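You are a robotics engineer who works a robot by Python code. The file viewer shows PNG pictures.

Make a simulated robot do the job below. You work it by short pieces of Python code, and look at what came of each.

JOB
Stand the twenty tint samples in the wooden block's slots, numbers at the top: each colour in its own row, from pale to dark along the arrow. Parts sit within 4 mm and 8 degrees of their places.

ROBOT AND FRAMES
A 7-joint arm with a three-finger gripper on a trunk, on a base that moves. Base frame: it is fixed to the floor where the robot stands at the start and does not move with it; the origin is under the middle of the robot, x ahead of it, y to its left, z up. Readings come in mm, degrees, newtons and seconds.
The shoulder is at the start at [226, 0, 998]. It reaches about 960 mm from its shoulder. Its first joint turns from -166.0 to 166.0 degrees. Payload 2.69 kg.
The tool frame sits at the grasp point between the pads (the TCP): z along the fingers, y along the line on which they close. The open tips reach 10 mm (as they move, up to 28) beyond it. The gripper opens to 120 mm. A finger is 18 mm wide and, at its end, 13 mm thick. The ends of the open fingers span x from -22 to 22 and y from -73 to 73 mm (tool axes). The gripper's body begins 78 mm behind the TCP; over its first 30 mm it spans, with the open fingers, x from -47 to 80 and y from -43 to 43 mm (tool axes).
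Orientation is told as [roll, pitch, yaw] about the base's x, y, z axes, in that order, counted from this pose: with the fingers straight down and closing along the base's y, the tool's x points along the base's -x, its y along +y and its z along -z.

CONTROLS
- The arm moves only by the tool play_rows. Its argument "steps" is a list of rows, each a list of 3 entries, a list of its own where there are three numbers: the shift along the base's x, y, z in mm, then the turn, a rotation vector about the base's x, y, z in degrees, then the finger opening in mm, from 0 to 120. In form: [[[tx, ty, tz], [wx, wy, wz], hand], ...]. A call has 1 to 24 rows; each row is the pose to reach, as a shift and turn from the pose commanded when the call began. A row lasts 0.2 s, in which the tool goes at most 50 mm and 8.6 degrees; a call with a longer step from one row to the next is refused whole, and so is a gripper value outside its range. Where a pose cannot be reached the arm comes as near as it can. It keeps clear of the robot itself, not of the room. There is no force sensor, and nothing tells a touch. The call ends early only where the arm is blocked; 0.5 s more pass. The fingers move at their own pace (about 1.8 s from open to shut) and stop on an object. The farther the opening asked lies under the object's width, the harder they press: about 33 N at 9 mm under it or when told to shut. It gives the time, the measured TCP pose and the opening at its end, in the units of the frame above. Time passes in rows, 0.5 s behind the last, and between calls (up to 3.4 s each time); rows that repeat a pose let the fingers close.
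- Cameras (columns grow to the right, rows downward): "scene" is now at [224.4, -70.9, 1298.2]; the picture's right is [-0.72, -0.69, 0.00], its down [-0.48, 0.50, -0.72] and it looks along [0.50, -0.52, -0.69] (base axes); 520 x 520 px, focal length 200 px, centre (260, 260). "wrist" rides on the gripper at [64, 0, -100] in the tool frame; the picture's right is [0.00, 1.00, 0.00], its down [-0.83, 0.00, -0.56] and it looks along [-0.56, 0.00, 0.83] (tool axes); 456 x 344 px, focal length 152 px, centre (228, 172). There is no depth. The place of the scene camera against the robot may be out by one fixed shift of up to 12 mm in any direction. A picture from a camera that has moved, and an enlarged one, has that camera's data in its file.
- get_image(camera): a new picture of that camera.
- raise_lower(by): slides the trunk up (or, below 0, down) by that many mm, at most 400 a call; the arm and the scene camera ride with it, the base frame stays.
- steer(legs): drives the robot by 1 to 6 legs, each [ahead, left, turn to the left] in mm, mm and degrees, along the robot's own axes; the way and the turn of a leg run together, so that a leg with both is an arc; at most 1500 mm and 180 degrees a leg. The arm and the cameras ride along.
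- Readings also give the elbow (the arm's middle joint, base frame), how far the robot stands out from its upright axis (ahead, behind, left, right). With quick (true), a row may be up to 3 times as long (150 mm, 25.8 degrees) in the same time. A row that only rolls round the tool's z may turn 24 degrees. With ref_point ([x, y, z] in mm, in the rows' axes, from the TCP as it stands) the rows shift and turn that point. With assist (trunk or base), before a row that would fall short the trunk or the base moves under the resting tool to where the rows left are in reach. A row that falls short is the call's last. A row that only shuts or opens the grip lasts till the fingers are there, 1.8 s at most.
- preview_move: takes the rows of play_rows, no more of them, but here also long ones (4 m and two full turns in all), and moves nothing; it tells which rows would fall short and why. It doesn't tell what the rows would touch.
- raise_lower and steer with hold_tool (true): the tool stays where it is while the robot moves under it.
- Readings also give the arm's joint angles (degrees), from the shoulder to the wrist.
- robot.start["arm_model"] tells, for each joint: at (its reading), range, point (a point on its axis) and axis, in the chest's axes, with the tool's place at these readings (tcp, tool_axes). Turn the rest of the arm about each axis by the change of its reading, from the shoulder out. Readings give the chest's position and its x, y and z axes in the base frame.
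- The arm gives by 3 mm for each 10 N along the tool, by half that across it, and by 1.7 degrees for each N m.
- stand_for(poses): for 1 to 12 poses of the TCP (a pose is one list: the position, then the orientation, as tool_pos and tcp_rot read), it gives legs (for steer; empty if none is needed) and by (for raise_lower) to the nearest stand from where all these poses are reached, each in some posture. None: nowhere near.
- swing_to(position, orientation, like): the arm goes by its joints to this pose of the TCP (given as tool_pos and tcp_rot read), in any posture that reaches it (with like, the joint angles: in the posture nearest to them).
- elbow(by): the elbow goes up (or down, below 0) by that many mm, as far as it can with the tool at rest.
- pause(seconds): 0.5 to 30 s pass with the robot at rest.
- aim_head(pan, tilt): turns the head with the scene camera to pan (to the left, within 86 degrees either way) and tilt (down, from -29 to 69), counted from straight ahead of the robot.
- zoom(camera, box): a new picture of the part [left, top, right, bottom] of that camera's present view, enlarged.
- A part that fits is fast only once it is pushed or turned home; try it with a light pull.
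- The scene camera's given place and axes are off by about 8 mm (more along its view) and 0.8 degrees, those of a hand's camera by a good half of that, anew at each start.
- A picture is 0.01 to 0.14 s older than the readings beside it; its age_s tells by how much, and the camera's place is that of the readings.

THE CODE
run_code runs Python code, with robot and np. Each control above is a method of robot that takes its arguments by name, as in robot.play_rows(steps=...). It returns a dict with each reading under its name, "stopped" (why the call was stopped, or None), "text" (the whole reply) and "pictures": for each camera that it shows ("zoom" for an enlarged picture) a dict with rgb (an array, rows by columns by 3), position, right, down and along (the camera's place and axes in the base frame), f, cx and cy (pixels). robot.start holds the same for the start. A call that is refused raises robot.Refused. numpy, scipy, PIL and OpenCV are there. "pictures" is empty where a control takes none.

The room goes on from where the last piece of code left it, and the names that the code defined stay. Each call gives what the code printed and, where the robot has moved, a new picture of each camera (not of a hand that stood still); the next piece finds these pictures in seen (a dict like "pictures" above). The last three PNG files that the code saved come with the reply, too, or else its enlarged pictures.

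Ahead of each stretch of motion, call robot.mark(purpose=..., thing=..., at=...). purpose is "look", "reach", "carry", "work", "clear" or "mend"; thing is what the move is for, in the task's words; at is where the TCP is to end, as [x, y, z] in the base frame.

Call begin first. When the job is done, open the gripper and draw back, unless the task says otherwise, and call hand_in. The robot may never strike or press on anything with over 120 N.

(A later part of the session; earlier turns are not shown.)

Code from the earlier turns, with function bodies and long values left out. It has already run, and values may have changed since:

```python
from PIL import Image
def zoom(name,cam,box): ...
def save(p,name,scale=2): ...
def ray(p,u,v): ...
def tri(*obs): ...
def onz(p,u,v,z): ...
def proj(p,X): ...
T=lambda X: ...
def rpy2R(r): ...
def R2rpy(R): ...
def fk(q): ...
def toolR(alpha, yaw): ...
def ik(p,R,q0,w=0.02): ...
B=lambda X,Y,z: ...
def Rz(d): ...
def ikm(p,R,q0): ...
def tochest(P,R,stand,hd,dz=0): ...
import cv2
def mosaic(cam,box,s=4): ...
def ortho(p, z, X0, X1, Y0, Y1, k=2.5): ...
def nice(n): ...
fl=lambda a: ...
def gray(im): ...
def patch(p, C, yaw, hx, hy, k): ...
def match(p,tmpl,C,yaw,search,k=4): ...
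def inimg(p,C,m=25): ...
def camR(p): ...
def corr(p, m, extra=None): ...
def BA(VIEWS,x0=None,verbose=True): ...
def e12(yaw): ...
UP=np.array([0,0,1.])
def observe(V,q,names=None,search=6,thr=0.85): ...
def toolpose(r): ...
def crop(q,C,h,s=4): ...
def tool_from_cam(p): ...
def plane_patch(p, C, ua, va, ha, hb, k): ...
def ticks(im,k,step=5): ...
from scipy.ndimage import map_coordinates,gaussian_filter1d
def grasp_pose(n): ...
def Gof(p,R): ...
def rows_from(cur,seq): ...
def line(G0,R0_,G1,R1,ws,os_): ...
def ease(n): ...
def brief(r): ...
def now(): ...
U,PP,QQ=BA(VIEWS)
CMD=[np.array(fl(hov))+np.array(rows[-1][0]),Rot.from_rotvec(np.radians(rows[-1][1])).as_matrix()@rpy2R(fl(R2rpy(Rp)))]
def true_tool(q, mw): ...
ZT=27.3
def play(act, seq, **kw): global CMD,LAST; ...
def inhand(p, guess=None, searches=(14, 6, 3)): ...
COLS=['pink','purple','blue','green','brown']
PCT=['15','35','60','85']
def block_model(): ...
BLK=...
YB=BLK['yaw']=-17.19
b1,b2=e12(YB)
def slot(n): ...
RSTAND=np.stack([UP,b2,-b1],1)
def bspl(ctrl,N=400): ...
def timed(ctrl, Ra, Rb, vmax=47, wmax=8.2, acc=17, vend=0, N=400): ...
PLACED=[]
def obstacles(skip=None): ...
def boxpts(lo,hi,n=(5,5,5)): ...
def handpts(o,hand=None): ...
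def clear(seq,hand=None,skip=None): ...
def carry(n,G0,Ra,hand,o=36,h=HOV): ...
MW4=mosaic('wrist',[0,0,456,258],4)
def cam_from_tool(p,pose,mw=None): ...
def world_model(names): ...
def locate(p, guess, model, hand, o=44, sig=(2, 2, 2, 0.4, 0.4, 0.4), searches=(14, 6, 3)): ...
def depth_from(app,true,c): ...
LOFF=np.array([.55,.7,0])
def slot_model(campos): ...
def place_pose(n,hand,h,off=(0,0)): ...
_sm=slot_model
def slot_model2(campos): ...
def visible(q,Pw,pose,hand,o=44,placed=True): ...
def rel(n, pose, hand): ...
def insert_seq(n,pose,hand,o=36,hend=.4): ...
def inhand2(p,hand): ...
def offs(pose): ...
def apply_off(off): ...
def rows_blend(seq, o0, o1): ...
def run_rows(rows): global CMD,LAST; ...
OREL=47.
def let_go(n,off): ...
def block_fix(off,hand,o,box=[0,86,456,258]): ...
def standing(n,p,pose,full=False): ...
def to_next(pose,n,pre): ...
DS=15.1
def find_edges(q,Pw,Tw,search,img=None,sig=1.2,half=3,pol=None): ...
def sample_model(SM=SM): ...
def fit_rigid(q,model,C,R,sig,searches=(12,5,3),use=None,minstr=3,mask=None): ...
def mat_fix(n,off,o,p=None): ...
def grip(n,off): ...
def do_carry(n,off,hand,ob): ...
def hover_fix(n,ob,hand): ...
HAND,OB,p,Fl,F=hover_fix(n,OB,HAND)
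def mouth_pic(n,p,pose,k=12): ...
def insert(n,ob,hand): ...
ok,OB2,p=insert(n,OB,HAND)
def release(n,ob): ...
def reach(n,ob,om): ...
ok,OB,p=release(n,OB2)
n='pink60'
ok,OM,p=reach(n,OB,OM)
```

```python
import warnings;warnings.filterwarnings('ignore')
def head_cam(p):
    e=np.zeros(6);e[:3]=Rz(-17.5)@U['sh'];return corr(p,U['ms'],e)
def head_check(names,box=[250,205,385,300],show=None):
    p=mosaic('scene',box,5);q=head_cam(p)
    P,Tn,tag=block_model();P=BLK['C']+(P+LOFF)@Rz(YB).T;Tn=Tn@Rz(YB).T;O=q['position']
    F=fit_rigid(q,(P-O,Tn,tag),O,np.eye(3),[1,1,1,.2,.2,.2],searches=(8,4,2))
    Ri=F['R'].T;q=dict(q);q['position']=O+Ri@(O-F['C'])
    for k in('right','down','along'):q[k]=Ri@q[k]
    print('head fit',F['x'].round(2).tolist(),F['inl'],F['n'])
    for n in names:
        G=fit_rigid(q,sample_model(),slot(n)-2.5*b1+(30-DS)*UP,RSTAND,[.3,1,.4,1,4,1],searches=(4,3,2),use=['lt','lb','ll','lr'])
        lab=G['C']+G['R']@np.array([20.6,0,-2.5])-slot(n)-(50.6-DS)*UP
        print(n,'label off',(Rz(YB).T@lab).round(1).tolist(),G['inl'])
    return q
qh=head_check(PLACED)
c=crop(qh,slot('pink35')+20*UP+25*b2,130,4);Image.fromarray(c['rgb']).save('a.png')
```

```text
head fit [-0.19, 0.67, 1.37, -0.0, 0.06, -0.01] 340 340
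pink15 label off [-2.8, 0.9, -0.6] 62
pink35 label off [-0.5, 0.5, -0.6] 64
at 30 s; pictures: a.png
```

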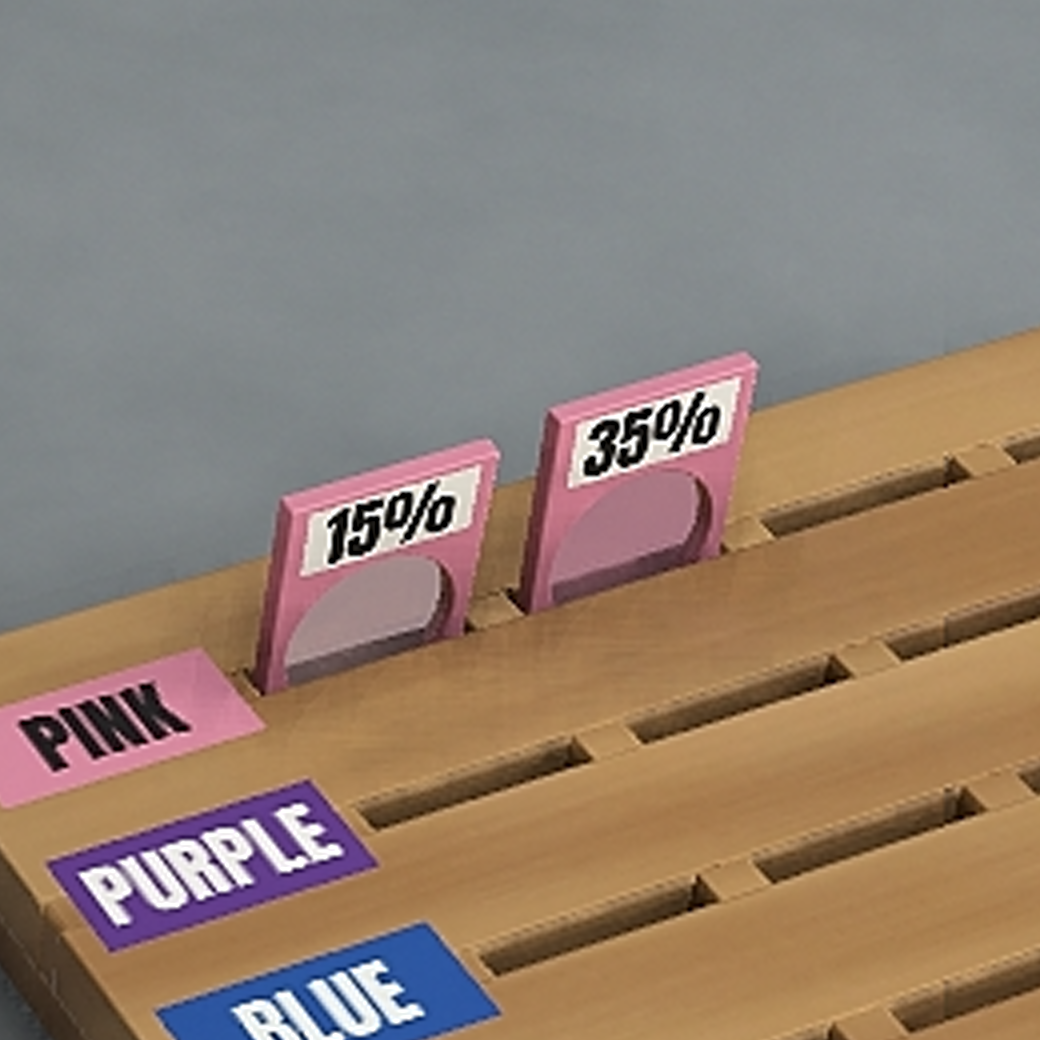

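```python
def let_go(n,off):
    pose=apply_off(off);G0,Ra=Gof(*pose),pose[1];z=Ra[:,2]
    sh=-.9*b2*(n[-2:]!='15')
    seq=[(G0,Ra,OREL)]+([(G0+sh,Ra,OREL)] if n[-2:]!='15' else [])+[(G0-6*z+sh,Ra,OREL),(G0-17*z+sh,Ra,OREL),(G0-27*z+sh+4*UP,Ra,OREL)]
    robot.mark(purpose='clear',thing=nice(n),at=fl(seq[-1][0]-ZT*z))
    return run_rows(rows_blend(seq,off,off))
BIAS={'15':.25,'35':.15,'60':0,'85':-.15}
def insert_seq(n,pose,hand,o=36,hend=.4):
    of=(0,BIAS[n[-2:]]);Ga,Rb=place_pose(n,hand,DS+4,of)
    return [(Ga,Rb,o)]+[(place_pose(n,hand,h,of)[0],Rb,o) for h in (DS,DS-6,3,hend)]
HAND,pg=grip(n,OM)
r=do_carry(n,OM,HAND,OB)
HAND,OB,p,Fl,F=hover_fix(n,OB,HAND);print(OB.round(2).tolist())
Image.fromarray(np.vstack([p['rgb'][120:560,456:1368],mouth_pic(n,p,Fl['pose'])])).save('a.png')
```

```text
t 32.1 stopped None open 44.0 q [-34.4, 94.4, 87.0, 102.0, 65.7, 96.8, -76.1] trunk [-575.0, 38.0]
in hand [-1.08, 0.34, -0.57, 0.28, -0.11, -0.82] 88 88
16 13ma 23pu 48pu 80pu 88bl 87bl 91bl 93bl 90pi 77pi 64pi 51pi 35pi 12pi 12pi 5pi
t 35.8 stopped None open 44.0 q [21.5, 105.1, 112.3, 88.2, 139.6, 94.4, -114.4] trunk [-575.0, 38.0]
slip [-0.01, -0.02, -0.04, 0.02, -0.12, 0.06] 88 88
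block [0.22, 0.52, -1.1, -0.27, 0.23, 0.25] [0.1, 0.1, 0.2, 0.05, 0.06, 0.02] 132 136 rel ([0.17, -0.41, 12.15], [0.26, -0.26, -0.23])
[-1.67, -1.71, -1.01, -0.36, -0.07, -0.14]
at 36 s; pictures: scene, wrist, a.png
```

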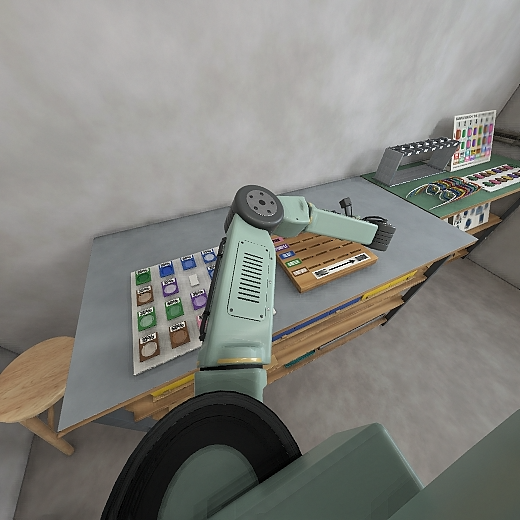

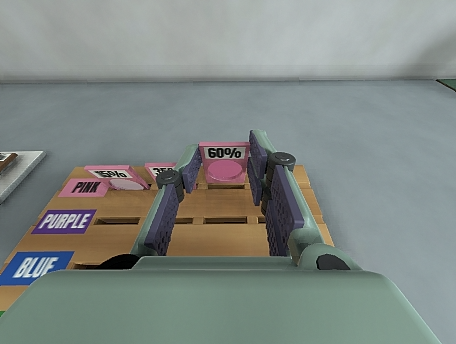

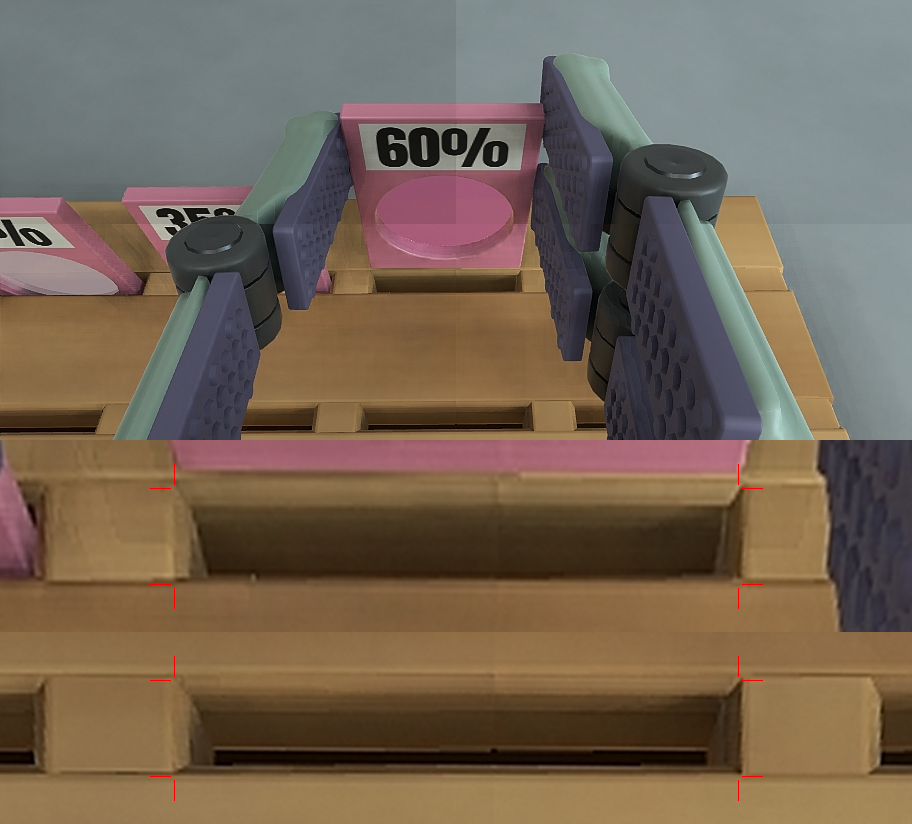

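```python
def finish(n,ob,hand):
    ok,ob2,p=insert(n,ob,hand)
    Image.fromarray(p['rgb'][100:460,500:1200]).save('a.png')
    assert ok,'not seated as planned'
    ok,ob3,p2=release(n,ob2)
    Image.fromarray(np.hstack([p['rgb'][150:450,600:1100],p2['rgb'][150:450,540:1040]])).save('a.png')
    assert ok,'not standing as planned'
    return ob3
finish(n,OB,HAND) if False else None
OB3=finish(n,OB,HAND)
n='pink85';ok,OM,p=reach(n,OB3,OM);print(ok)
```

```text
t 37.1 stopped None open 44.0 q [22.5, 102.4, 114.5, 87.1, 141.2, 94.1, -117.2] trunk [-575.0, 38.0]
seated: slip [-0.02, -0.0, 0.03, -0.06, 0.17, 0.01] 64 block [-0.56, 0.36, 0.34, 0.11, -0.14, -0.53] 119 135 rel ([0.55, -0.09, -15.28], [-0.14, 0.1, 0.53])
t 38.6 stopped None open 47.5 q [23.0, 103.6, 112.8, 90.1, 139.5, 97.4, -117.5] trunk [-575.0, 38.0]
block [0.8, -0.04, 0.78, -0.29, -0.22, 0.23] 177 185
pink60 ([-0.32, -0.2, -0.13], [-0.2, 0.0, 0.3], 64)
  left ([-0.34, 0.09, -0.28], [-0.1, 0.2, -0.1], 57)
16 27pi 33pi 46pi 61pi 72bl 78bl 82bl 84bl 85bl 95gr 83gr 70gr 52gr 27gr 10pi 6pi
t 42.3 stopped None open 56.1 q [-60.6, 99.4, 86.9, 122.4, 62.9, 96.3, -63.4] trunk [-575.0, 38.0]
mat [-0.68, -0.31, -0.6, -0.01, 0.19, -0.0] 88 88 [-0.8, -0.99, -0.26, 0.21, 0.06, 0.17]
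True
at 42 s; pictures: scene, wrist, a.png
```

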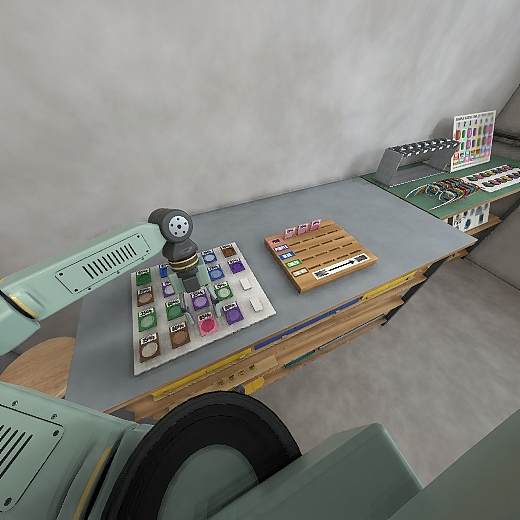

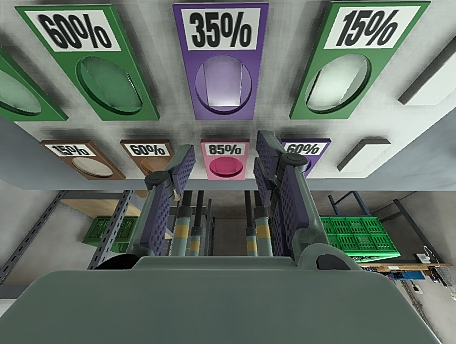

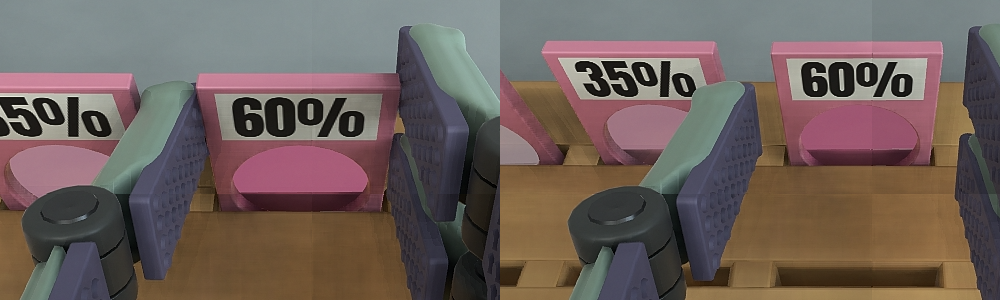

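```python
def fetch(n,om,ob):
    hand,pg=grip(n,om)
    r=do_carry(n,om,hand,ob)
    hand,ob,p,Fl,F=hover_fix(n,ob,hand);print(ob.round(2).tolist())
    Image.fromarray(np.vstack([p['rgb'][190:450,456:1368],mouth_pic(n,p,Fl['pose'])])).save('b.png')
    return hand,ob,p,Fl
HAND,OB,p,Fl=fetch(n,OM,OB);print(Fl['info'])
```

```text
t 43.8 stopped None open 43.9 q [-60.7, 98.9, 87.7, 122.7, 63.3, 95.9, -63.5] trunk [-575.0, 38.0]
in hand [-1.08, 0.36, -0.5, 0.13, -0.08, -0.91] 88 88
17 13ma 18pu 44gr 67pu 82pu 94pu 110bl 95bl 94bl 93bl 89pi 71pi 53pi 35pi 10pi 11pi 5pi
t 48.2 stopped None open 43.9 q [30.9, 102.5, 113.9, 73.7, 138.3, 91.3, -111.0] trunk [-575.0, 38.0]
slip [-0.05, 0.03, 0.01, 0.23, 0.09, -0.12] 88 88
block [0.51, -1.73, 0.19, 0.21, 0.09, -0.08] [0.12, 0.08, 0.18, 0.05, 0.07, 0.02] 116 117 rel ([-0.9, 1.46, 10.82], [-0.06, -0.07, 0.32])
[-2.18, 0.01, -1.21, -0.58, -0.17, -0.06]
{'E10': (6, -0.2), 'E12': (6, -0.03), 'Lb0': (14, 0.42), 'Lb1': (6, 0.66), 'Ll0': (10, -0.14), 'Lr0': (2, 0.99), 'Lr1': (10, 0.35), 'Lr2': (1, -0.66), 'Lt0': (3, -0.46), 'Lt1': (12, -0.05), 'Lt2': (2, -0.18), 'N03': (12, -0.1), 'N10': (12, 0.47), 'N11': (8, 0.3), 'N12': (1, -0.01), 'N13': (12, -0.14)}
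at 48 s; pictures: scene, wrist, b.png
```

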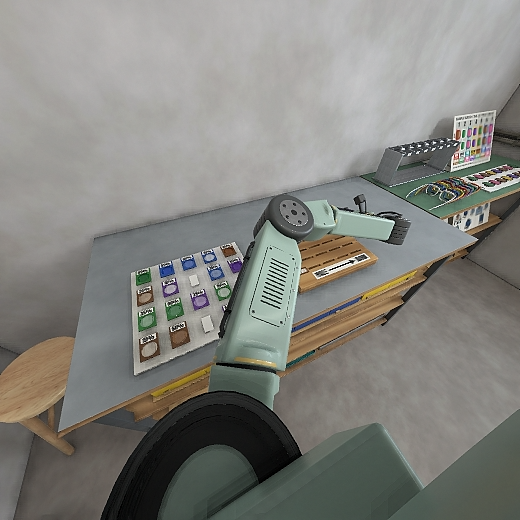

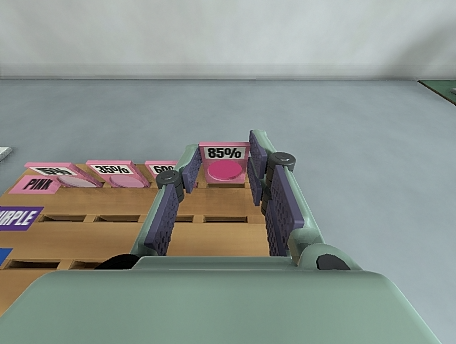

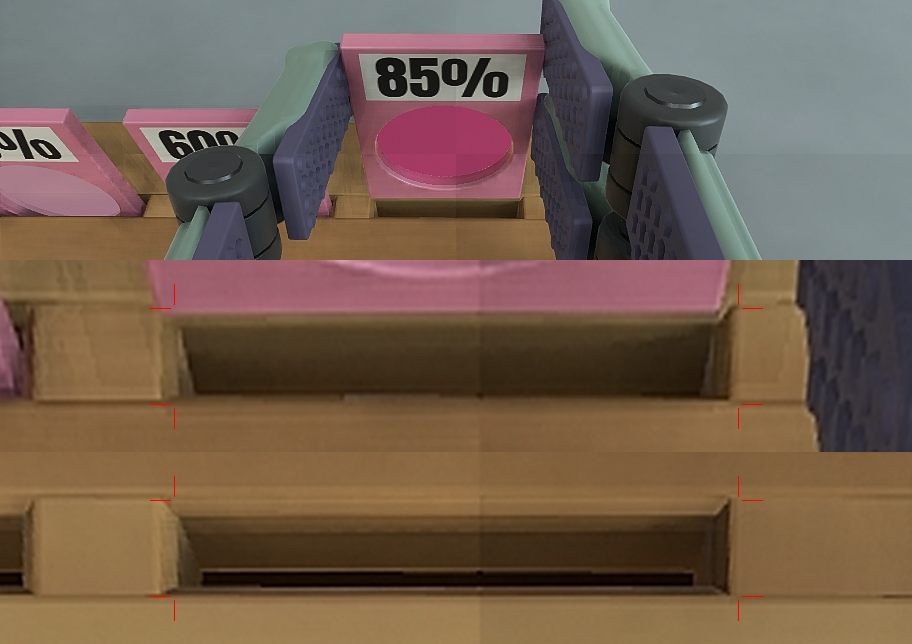

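```python
def mouth_raw(q,C,k=12,hx=8,hy=34): return patch(q,C,YB,hx,hy,k)[0]
def mouth_measure(q,C,k=16):
    # direct measure of the mouth's ends and near edge
    im=gray(mouth_raw(q,C,k,8,34));ys=34-(np.arange(im.shape[1])+.5)/k;xs=8-(np.arange(im.shape[0])+.5)/k
    return im,xs,ys
qref=cam_from_tool(p,Fl['pose'])
im,xs,ys=mouth_measure(qref,slot(n)-42*b1)
pr=gaussian_filter1d(im[(xs>-2)&(xs<2)].mean(0),2,order=1)
for lo,hi in((23,25.5),(-23.6,-22)):
    m=(ys>lo)&(ys<hi);print(ys[m][abs(pr[m]).argmax()].round(2),pr[m][abs(pr[m]).argmax()].round(2))
REFOFF=.25*b1+.78*b2
def feat(im):
    g=np.log(cv2.GaussianBlur(gray(im),(0,0),1.5)+10);return g-cv2.GaussianBlur(g,(0,0),14)
def mouth_feat(q,C,pad=0):
    k=12;f_=feat(patch(q,C,YB,12,36,k)[0])
    r0,r1=int((12-2.2-pad)*k),int((12+6+pad)*k)
    return [f_[r0:r1,int((36-27-pad)*k):int((36-17+pad)*k)],f_[r0:r1,int((36+17-pad)*k):int((36+27+pad)*k)]]
REF=[mouth_feat(qref,slot(n)+REFOFF),mouth_feat(qref,slot(n)-42*b1+REFOFF)]
def local_off(n,p,pose):
    q=cam_from_tool(p,pose);out=[]
    for di in ((0,1) if n[:-2]!='brown' else (0,)):
        for a,t in zip(mouth_feat(q,slot(n)-42*di*b1,2),REF[di]):
            m=cv2.matchTemplate(a,t,cv2.TM_CCOEFF_NORMED);i,j=np.unravel_index(m.argmax(),m.shape)
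            out.append([2-i/12,2-j/12,m[i,j]])
    return np.array(out)
print(local_off(n,p,Fl['pose']).round(2).tolist())
g=(np.array([606.9,-749.9,871.7]),rpy2R([3.21,70.19,165.74]))
PL=PLACED[:];PLACED.clear();Ft=locate(MW4,g,slot_model2(cam_from_tool(MW4,g)['position']),HAND);PLACED+=PL
print('test on the first hover',local_off('pink15',MW4,Ft['pose']).round(2).tolist())
Image.fromarray(mouth_pic('pink15',MW4,Ft['pose'])).save('a.png')
```

```text
23.22 -6.33
-22.78 8.89
[[0.25, 0.75, 1.0], [0.25, 0.75, 1.0], [0.25, 0.75, 1.0], [0.25, 0.75, 1.0]]
test on the first hover [[0.25, 0.08, 0.93], [0.42, 0.0, 0.91], [0.25, -0.08, 0.91], [0.25, -0.17, 0.94]]
at 48 s; pictures: a.png
```

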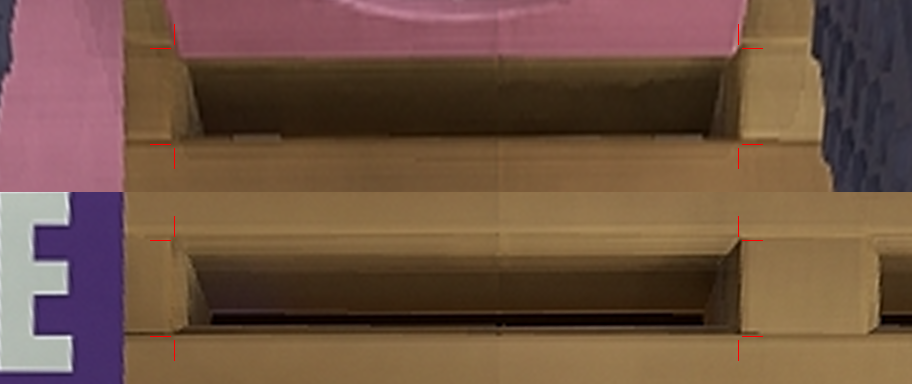

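```python
def refine(n,p,Fl,ob):
    L=local_off(n,p,Fl['pose']);good=L[L[:,2]>.7]
    print('local',L.round(2).tolist())
    assert len(good)>=2 and np.ptp(good[:,1])<.8 and np.ptp(good[:,0])<.8,'local match unclear'
    d=good[:,:2].mean(0)-[.2,0];ob=ob.copy();ob[:3]-=d[0]*b1+d[1]*b2
    return ob
OB=refine(n,p,Fl,OB);print(rel(n,apply_off(OB),HAND))
OB3=finish(n,OB,HAND)
n='purple15';ok,OM,p=reach(n,OB3,OM);print(ok)
```

```text
local [[0.25, 0.75, 1.0], [0.25, 0.75, 1.0], [0.25, 0.75, 1.0], [0.25, 0.75, 1.0]]
([-0.95, 0.71, 10.82], [-0.06, -0.07, 0.32])
t 49.5 stopped None open 43.9 q [31.2, 100.3, 115.1, 73.2, 139.8, 90.4, -112.5] trunk [-575.0, 38.0]
seated: slip [-0.02, -0.02, 0.05, -0.1, 0.16, 0.07] 64 block [0.67, 0.51, -3.36, 0.39, -0.45, 0.24] 69 69 rel ([-0.78, -1.39, -11.66], [-0.5, 0.32, -0.24])
Traceback (most recent call last):
  File "code45", line 8, in <module>
    OB3=finish(n,OB,HAND)
  File "code42", line 4, in finish
    assert ok,'not seated as planned'
           ^^
AssertionError: not seated as planned
at 50 s; pictures: scene, wrist, a.png
```

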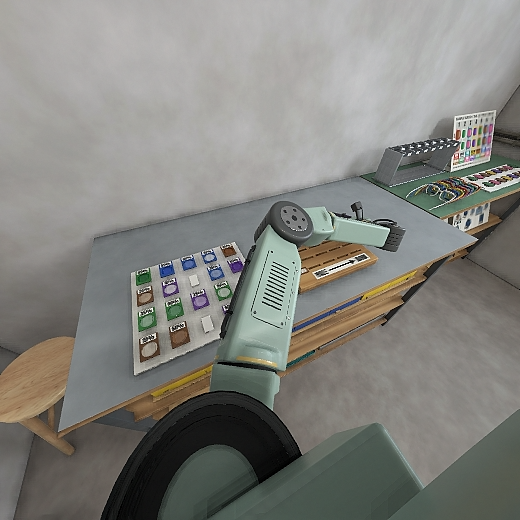

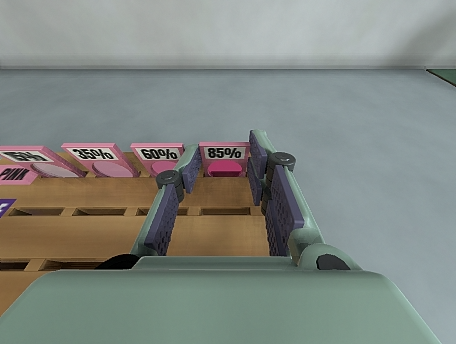

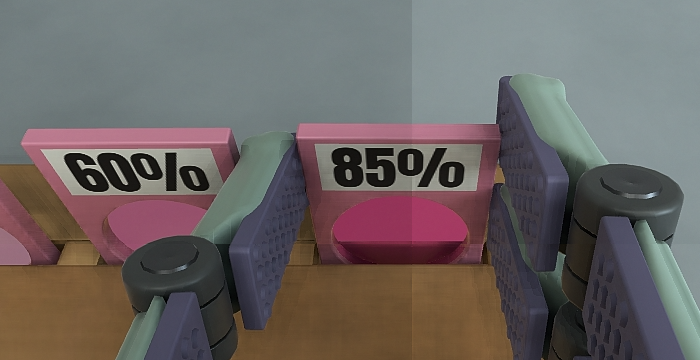

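```python
def slot_model2(campos):
    P,Tn,tag=_sm(campos);P=P.copy();P[np.char.startswith(tag,'N')]+=.3*b1
    c=Rz(YB).T@(campos-BLK['C']);Pa=[];Ta=[];ga=[]
    for i in range(5):
        for j in range(4):
            if COLS[i]+PCT[j] in PLACED:continue
            x,y=-42*i,-58*j
            if c[1]>y-23.5-.1*c[2] and c[1]<y+60:   # shaded right end, seen from above or from the left
                for w in np.linspace(-2.5,2,8):Pa.append([x+w,y-23.5,0]);Ta.append([1,0,0]);ga.append('R%d%d'%(i,j))
    if Pa:
        P=np.vstack([P,BLK['C']+np.array(Pa)@Rz(YB).T]);Tn=np.vstack([Tn,np.array(Ta)@Rz(YB).T]);tag=np.concatenate([tag,ga])
    return P,Tn,tag
def block_fix(off,hand,o,box=[0,86,456,258],p=None,sig=(1,1,1,.25,.25,.25),searches=(8,4,3)):
    p=mosaic('wrist',box,4) if p is None else p;g=apply_off(off)
    Fl=locate(p,g,slot_model2(cam_from_tool(p,g)['position']),hand,o,sig=sig,searches=searches)
    return p,Fl
n='pink85'
p,Fl=block_fix(OB,HAND,44);print(Fl['x'].round(2).tolist(),Fl['sd'].round(2).tolist(),Fl['inl'],Fl['n'],Fl['info'],rel(n,Fl['pose'],HAND))
for m in('pink35','pink60'):print(m,standing(m,p,Fl['pose']))
print('reading minus command',np.array(LAST['tool_pos'])-CMD[0])
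Image.fromarray(np.vstack([mouth_pic(n,p,Fl['pose']),mouth_pic('purple35',p,Fl['pose'])[:192]])).save('a.png')
```

```text
[-0.64, -0.25, -0.37, -0.12, -0.17, 0.05] [0.1, 0.07, 0.13, 0.06, 0.11, 0.02] 70 77 {'E10': (6, -1.5), 'E11': (6, 0.13), 'Lb0': (7, 0.55), 'Lr0': (3, 0.43), 'Lr1': (6, 0.0), 'Lt0': (2, -0.27), 'Lt1': (3, 0.17), 'N10': (12, 0.2), 'N11': (12, 0.08), 'N13': (12, -0.02), 'R13': (8, -0.05)} ([0.35, 0.32, -14.61], [0.07, 0.2, -0.05])
pink35 ([-0.4, 0.32, -0.06], [-0.3, -0.3, -0.2], 64)
pink60 ([-0.4, 0.21, 0.06], [-0.2, -0.2, 0.3], 60)
reading minus command [-0.   0.6  0.5]
at 50 s; pictures: a.png
```

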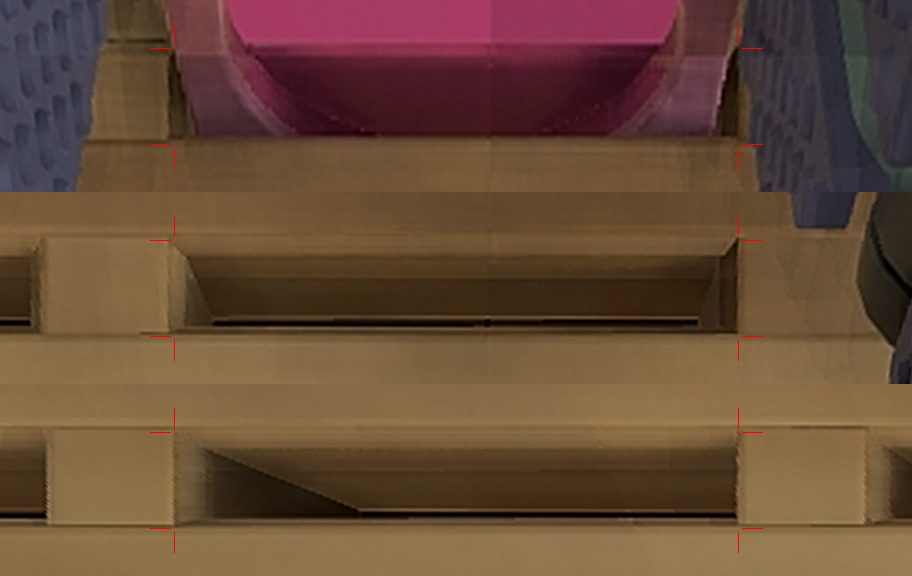

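```python
def hover_fix(n,ob,hand):
    p6=mosaic('wrist',[190,135,266,192],6);F=inhand(p6,hand,searches=(8,4,3));hand=(F['Ct'],F['Rt'])
    print('slip',F['x'].round(2).tolist(),F['inl'],F['n'])
    p,Fl=block_fix(ob,hand,44,sig=(1.3,1.3,1,.25,.25,.25),searches=(10,5,3))
    print('block',Fl['x'].round(2).tolist(),Fl['sd'].round(2).tolist(),Fl['inl'],Fl['n'],'rel',rel(n,Fl['pose'],hand))
    return hand,offs(Fl['pose']),p,Fl,F
ok,OB3,p2=release(n,offs(Fl['pose']))
Image.fromarray(p2['rgb'][150:450,40:1040]).save('a.png')
assert ok
n='purple15';ok,OM,p=reach(n,OB3,OM);print(ok)
```

```text
t 51.0 stopped None open 47.4 q [31.5, 101.7, 113.9, 76.6, 138.8, 93.8, -113.3] trunk [-575.0, 38.0]
block [-0.29, -0.45, 0.03, 0.21, -0.03, 0.13] 166 176
pink85 ([-0.25, 0.35, 1.09], [-0.4, 0.0, -0.3], 64)
  left ([-0.39, 0.78, 0.55], [-0.4, -0.2, 0.1], 56)
18 25pi 29pi 37pi 44pi 48pi 52pi 54pi 57pi 80pi 92bl 91pu 87bl 77bl 65bl 49bl 27bl 10pu 6pu
t 55.2 stopped None open 56.0 q [-49.2, 102.5, 96.3, 85.5, 65.2, 100.9, -36.6] trunk [-575.0, 38.0]
mat [-1.79, 0.12, 1.41, -0.0, -0.03, -0.05] 88 88 [0.9, -1.58, -1.69, 0.22, 0.09, 0.22]
True
at 55 s; pictures: scene, wrist, a.png
```

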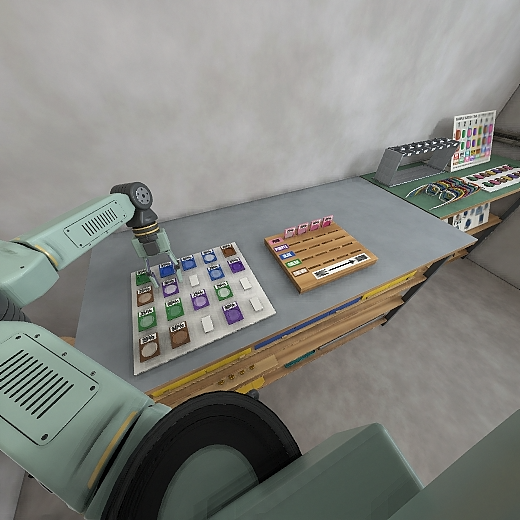

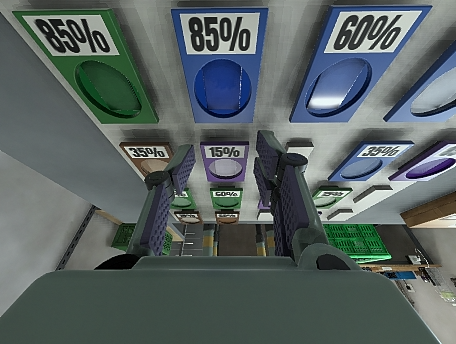

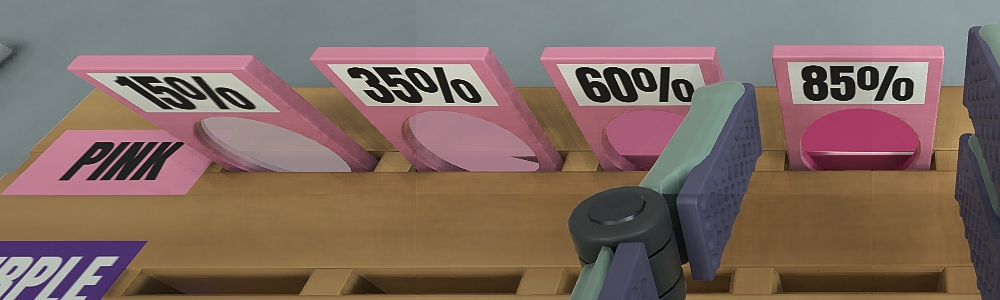

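```python
OB0=np.array([-1.85,-1.6,-1.7,-.35,.05,.05]);OM0=np.array([-.5,-1.4,-1.3,.22,.1,.17])
ORDER=[c+t for c in COLS for t in PCT]
def cycle(n):
    global HAND,OB,OM,p,Fl,OB3
    HAND,OB,p,Fl=fetch(n,OM,OB0)
    assert Fl['inl']>.6*Fl['n'] and Fl['inl']>40,'block fit unclear'
    OB=refine(n,p,Fl,OB);rl=rel(n,apply_off(OB),HAND);print('before lowering',rl)
    assert max(abs(rl[0][0]),abs(rl[0][1]))<3 and 8<rl[0][2]<14
    OB3=finish(n,OB,HAND)
    onward(n)
def onward(n):
    global OM
    i=ORDER.index(n)
    if i<19:
        ok,OM,_=reach(ORDER[i+1],OB3,OM0);assert ok,'sample fit unclear'
        print('over',ORDER[i+1])
cycle('purple15')
```

```text
t 56.9 stopped None open 43.8 q [-49.9, 102.3, 96.4, 86.8, 65.3, 100.4, -37.1] trunk [-575.0, 38.0]
in hand [0.72, 0.09, -0.63, 0.06, -0.16, 0.08] 88 88
16 13ma 21bl 46bl 71pu 85bl 93bl 99bl 102pu 102pu 102pu 90bl 70pi 52pi 38pi 22bl 11bl
t 60.5 stopped None open 43.8 q [6.8, 109.4, 110.0, 115.1, 139.2, 103.0, -123.4] trunk [-575.0, 38.0]
slip [-0.02, 0.0, -0.05, 0.05, -0.04, -0.05] 88 88
block [0.72, -0.98, -0.12, 0.02, 0.15, 0.05] [0.06, 0.04, 0.07, 0.03, 0.05, 0.01] 144 149 rel ([-0.77, 0.76, 11.17], [0.07, -0.18, -0.0])
[-2.57, -0.62, -1.58, -0.37, -0.1, -0.0]
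local [[0.08, -0.08, 0.87], [0.17, 0.17, 0.95], [0.33, -0.17, 0.95], [0.33, 0.08, 0.96]]
before lowering ([-0.8, 0.76, 11.17], [0.07, -0.18, -0.0])
t 61.8 stopped None open 43.8 q [7.7, 106.9, 112.5, 114.3, 141.5, 102.8, -125.0] trunk [-575.0, 38.0]
seated: slip [-0.02, -0.0, 0.12, -0.0, 0.37, 0.0] 64 block [-0.86, 0.04, -0.22, -0.16, -0.21, 0.02] 140 148 rel ([0.61, 0.54, -14.79], [0.09, 0.25, -0.02])
t 63.1 stopped None open 47.2 q [8.5, 107.6, 110.3, 117.1, 139.5, 106.4, -125.7] trunk [-575.0, 38.0]
block [-0.51, -0.1, 0.32, 0.02, -0.01, 0.01] 188 210
purple15 ([-0.01, 0.38, -0.17], [-0.2, 0.2, -0.0], 64)
15 26pu 30pu 39pu 48pu 57pu 76pu 82bl 94bl 96gr 90gr 78pu 58bl 29bl 10pu 6pu
t 66.6 stopped None open 55.9 q [-52.6, 101.6, 91.1, 105.8, 62.9, 97.4, -54.1] trunk [-575.0, 38.0]
mat [0.31, -0.64, 0.24, 0.07, -0.25, 0.04] 88 88 [-0.5, -0.72, -1.65, 0.22, 0.36, 0.13]
over purple35
at 67 s; pictures: scene, wrist, b.png, a.png
```

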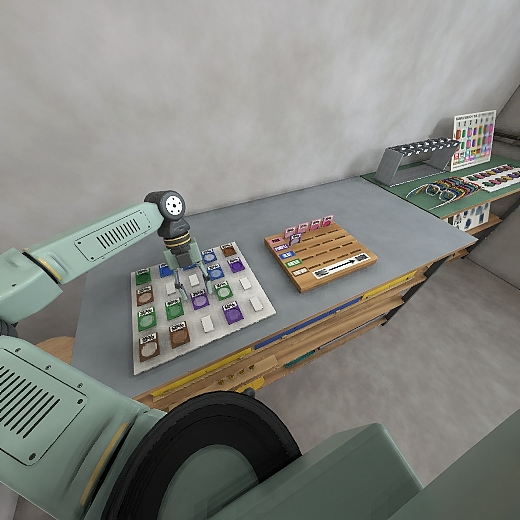

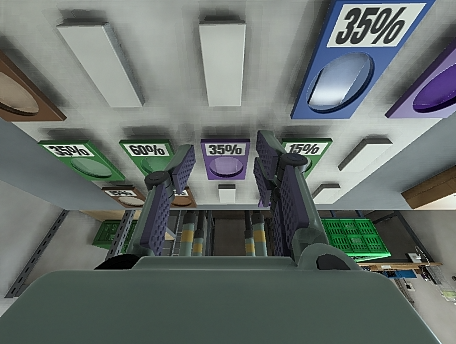

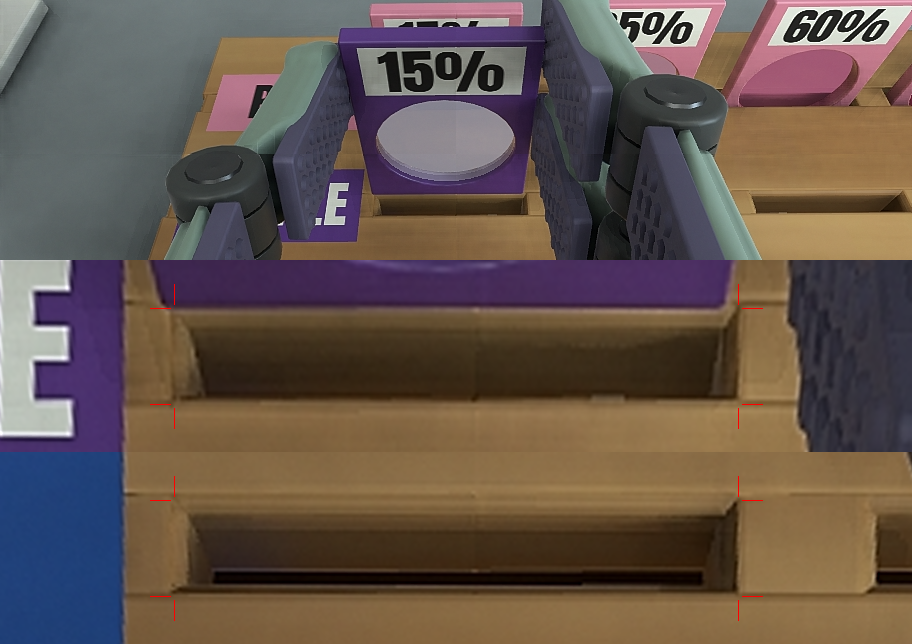

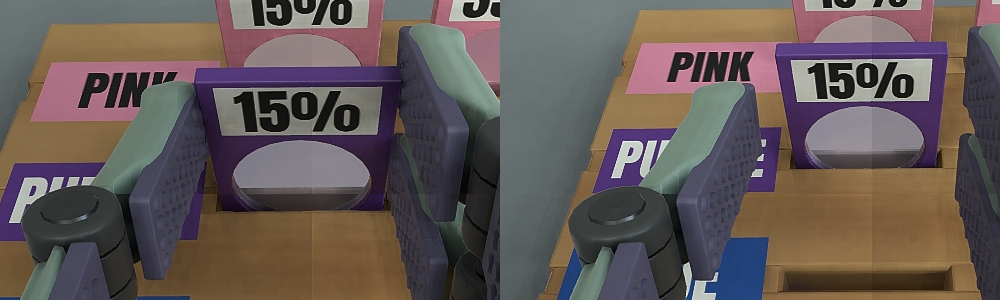

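```python
def insert_seq(n,pose,hand,o=36,hend=.4):
    of=(-.35,BIAS[n[-2:]]-.1);Ga,Rb=place_pose(n,hand,DS+4,of)
    return [(Ga,Rb,o)]+[(place_pose(n,hand,h,of)[0],Rb,o) for h in (DS,DS-6,3,hend)]
cycle('purple35')
```

```text
t 68.3 stopped None open 44.2 q [-52.5, 101.4, 91.6, 106.3, 63.5, 97.0, -54.7] trunk [-575.0, 38.0]
in hand [-0.5, 0.15, -0.6, -0.43, 0.04, -0.11] 88 88
16 13ma 18gr 43gr 68gr 84gr 93gr 105gr 110bl 96bl 82pu 58pu 47pu 34pu 11pu 12pu 5pu
t 72.0 stopped None open 44.2 q [15.6, 107.6, 111.4, 104.1, 138.0, 102.0, -121.4] trunk [-575.0, 38.0]
slip [-0.01, -0.0, -0.02, 0.04, -0.02, -0.01] 88 88
block [-0.21, -0.88, 0.67, -0.04, -0.06, 0.04] [0.05, 0.05, 0.03, 0.02, 0.03, 0.02] 159 165 rel ([-0.09, 0.91, 10.28], [0.03, 0.05, -0.01])
[-1.64, -0.72, -2.37, -0.31, 0.11, 0.01]
local [[0.17, 0.0, 0.91], [0.25, 0.17, 0.97], [0.33, -0.08, 0.95], [0.42, 0.08, 0.97]]
before lowering ([-0.19, 0.87, 10.28], [0.03, 0.05, -0.01])
t 73.2 stopped None open 44.2 q [16.7, 106.0, 114.0, 103.2, 139.2, 101.4, -123.3] trunk [-575.0, 38.0]
seated: slip [-0.01, 0.08, 0.17, 0.3, 0.45, -0.25] 64 block [-1.07, 0.16, -0.24, -0.16, -0.07, -0.04] 172 172 rel ([0.61, 0.35, -14.71], [0.13, 0.11, 0.04])
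t 74.7 stopped None open 47.0 q [17.7, 106.9, 111.9, 105.9, 137.2, 105.0, -124.0] trunk [-575.0, 38.0]
block [1.26, -0.34, -0.47, 0.01, -0.07, 0.05] 188 203
purple35 ([0.27, 0.27, -0.15], [-0.2, 0.0, -0.1], 64)
  left ([0.04, 0.42, -0.13], [-0.2, -0.0, -0.2], 56)
15 28pu 33pu 45pu 58pu 68pu 74pu 79pu 83bl 84bl 92bl 80gr 61gr 31gr 10pu 6pu
t 78.1 stopped None open 55.8 q [-49.5, 94.7, 84.6, 120.8, 64.3, 97.7, -74.2] trunk [-575.0, 38.0]
mat [0.35, -0.68, 0.05, 0.01, 0.04, 0.05] 88 88 [-0.67, -0.66, -1.33, 0.2, 0.06, 0.12]
over purple60
at 78 s; pictures: scene, wrist, b.png, a.png
```

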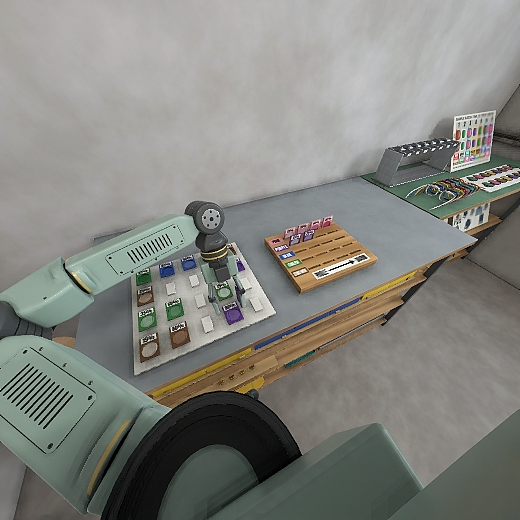

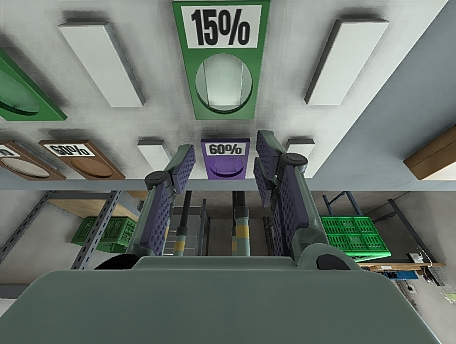

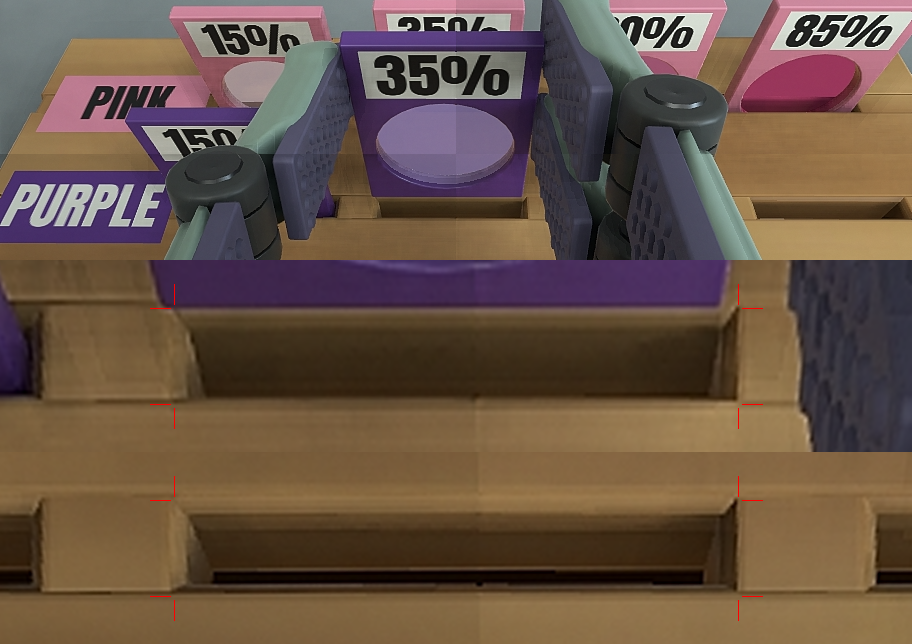

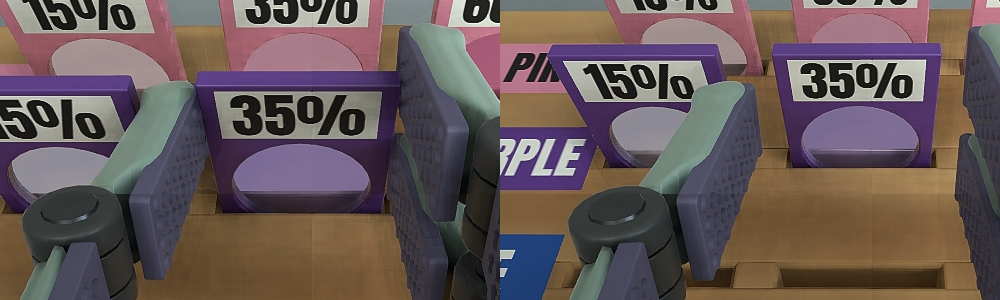

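```python
XB=-.55
def insert_seq(n,pose,hand,o=36,hend=.4):
    of=(XB,BIAS[n[-2:]]-.15);Ga,Rb=place_pose(n,hand,DS+4,of)
    return [(Ga,Rb,o)]+[(place_pose(n,hand,h,of)[0],Rb,o) for h in (DS,DS-6,3,hend)]
OB0[:3]=[-2.0,-.9,-1.8];OM0[:3]=[-.5,-1.0,-1.4]
cycle('purple60')
```

```text
t 79.5 stopped None open 44.0 q [-49.3, 94.3, 85.4, 120.8, 64.6, 97.3, -74.3] trunk [-575.0, 38.0]
in hand [-0.58, 0.24, -0.36, 0.13, 0.05, -0.47] 88 88
16 13ma 20gr 47gr 77gr 98ma 108bl 96bl 94bl 94bl 87pu 70pu 54pu 35pu 11pu 12pu 5pu
t 83.0 stopped None open 44.0 q [24.7, 107.7, 115.0, 92.2, 135.3, 97.9, -120.0] trunk [-575.0, 38.0]
slip [0.01, -0.02, 0.02, -0.01, 0.03, 0.04] 88 88
block [-0.95, 0.28, 0.34, 0.02, 0.02, -0.23] [0.07, 0.08, 0.13, 0.05, 0.04, 0.02] 160 165 rel ([0.99, 0.07, 10.68], [-0.04, -0.0, 0.22])
[-1.04, -1.18, -2.14, -0.37, 0.03, 0.28]
local [[0.0, 0.0, 0.89], [0.17, 0.17, 0.95], [0.42, -0.08, 0.96], [0.33, 0.08, 0.95]]
before lowering ([0.96, 0.03, 10.68], [-0.04, -0.0, 0.22])
t 84.3 stopped None open 44.0 q [25.2, 105.4, 116.6, 92.0, 137.2, 97.5, -121.6] trunk [-575.0, 38.0]
seated: slip [-0.01, 0.05, 0.11, 0.19, 0.3, -0.15] 64 block [-0.35, 0.16, -0.26, 0.09, -0.06, 0.28] 146 151 rel ([-0.2, -0.42, -14.65], [-0.11, 0.03, -0.28])
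t 85.7 stopped None open 47.1 q [25.9, 106.5, 114.9, 94.9, 135.6, 100.8, -122.3] trunk [-575.0, 38.0]
block [0.58, -0.78, 0.73, -0.05, -0.01, 0.15] 197 213
purple60 ([-0.51, -0.38, -0.17], [-0.1, 0.2, -0.0], 64)
  left ([0.02, -0.05, -0.13], [-0.2, 0.2, -0.2], 57)
15 27pu 30pu 36pu 40pu 43pu 45pu 46pu 46pu 46pu 59pu 75bl 62pu 32br 10pu 6pu
t 89.1 stopped None open 55.9 q [-25.7, 100.2, 94.5, 80.6, 62.7, 98.4, -55.9] trunk [-575.0, 38.0]
mat [-0.52, 0.21, 0.91, 0.13, -0.12, 0.09] 88 88 [-0.01, -1.35, -2.36, 0.13, 0.25, 0.08]
over purple85
at 89 s; pictures: scene, wrist, b.png, a.png
```

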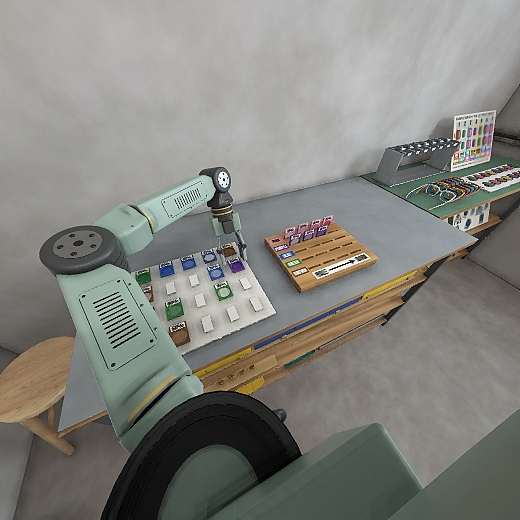

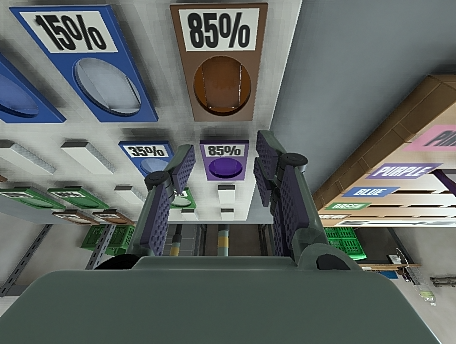

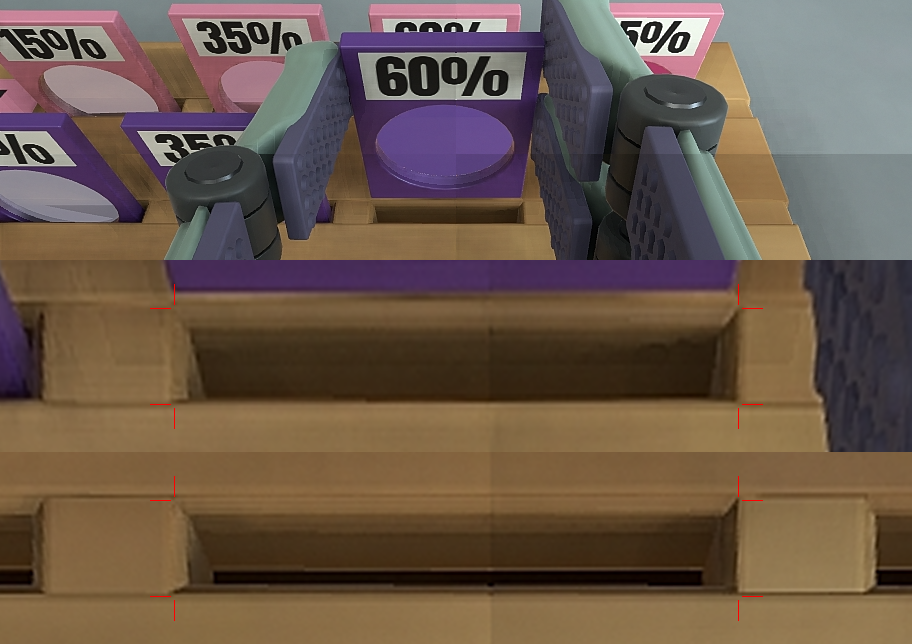

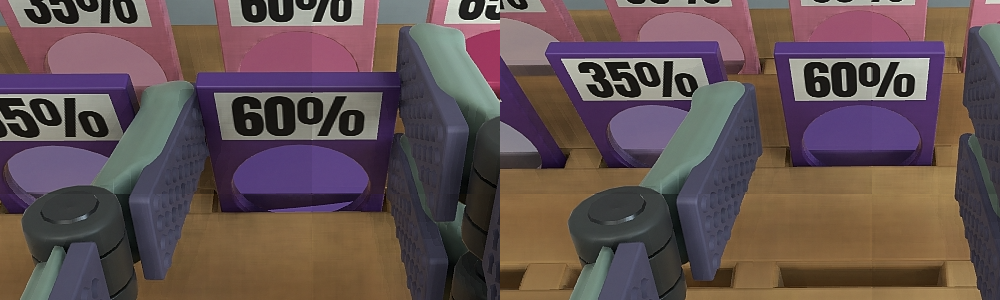

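```python
XB=-.45
cycle('purple85')
```

```text
t 90.4 stopped None open 44.0 q [-26.0, 100.0, 94.6, 81.4, 62.8, 98.0, -56.3] trunk [-575.0, 38.0]
in hand [-0.01, 0.07, -1.2, 0.27, -0.13, 0.09] 88 88
16 13ma 21br 48br 81ma 85bl 81pu 62pu 55pu 54pu 51pu 48pu 44pu 34pu 11pu 12pu 5pu
t 94.0 stopped None open 44.0 q [32.9, 104.4, 115.3, 78.5, 135.5, 95.5, -114.1] trunk [-575.0, 38.0]
slip [0.01, -0.0, -0.0, 0.0, -0.03, -0.03] 88 88
block [0.59, -0.47, -0.38, 0.22, -0.0, 0.16] [0.09, 0.09, 0.13, 0.05, 0.05, 0.02] 138 145 rel ([-0.63, 0.04, 11.41], [-0.18, -0.1, -0.15])
[-2.59, -0.42, -1.43, -0.57, 0.05, -0.11]
local [[0.33, 0.33, 0.88], [0.33, 0.17, 0.95], [0.25, 0.25, 0.96], [0.25, 0.17, 0.96]]
before lowering ([-0.73, -0.19, 11.41], [-0.18, -0.1, -0.15])
t 95.3 stopped None open 44.0 q [33.4, 102.1, 116.5, 77.9, 136.8, 95.0, -115.7] trunk [-575.0, 38.0]
seated: slip [-0.04, 0.01, 0.13, 0.06, 0.43, -0.04] 64 block [-1.29, -0.64, -0.25, 0.01, -0.13, 0.05] 77 86 rel ([0.49, 0.63, -14.71], [-0.05, 0.12, -0.05])
t 96.7 stopped None open 47.2 q [34.1, 103.4, 115.1, 80.6, 135.6, 98.1, -116.3] trunk [-575.0, 38.0]
block [0.17, -0.26, -0.52, 0.27, 0.14, 0.17] 180 188
purple85 ([-0.24, 0.8, 1.34], [-0.5, -0.1, -0.2], 64)
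  left ([-0.58, 0.85, 0.75], [-0.4, -0.1, -0.4], 56)
16 26pu 28pu 31pu 32pu 33pu 36pu 39pu 43pu 48pi 73pi 84br 71br 54br 32br 10bl 6bl
t 100.4 stopped None open 56.1 q [-23.0, 98.9, 96.7, 59.3, 66.5, 104.4, -38.3] trunk [-575.0, 38.0]
mat [-0.86, 0.23, -0.15, 0.16, 0.11, -0.07] 87 88 [0.24, -1.34, -1.19, 0.04, 0.04, 0.24]
over blue15
at 100 s; pictures: scene, wrist, b.png, a.png
```

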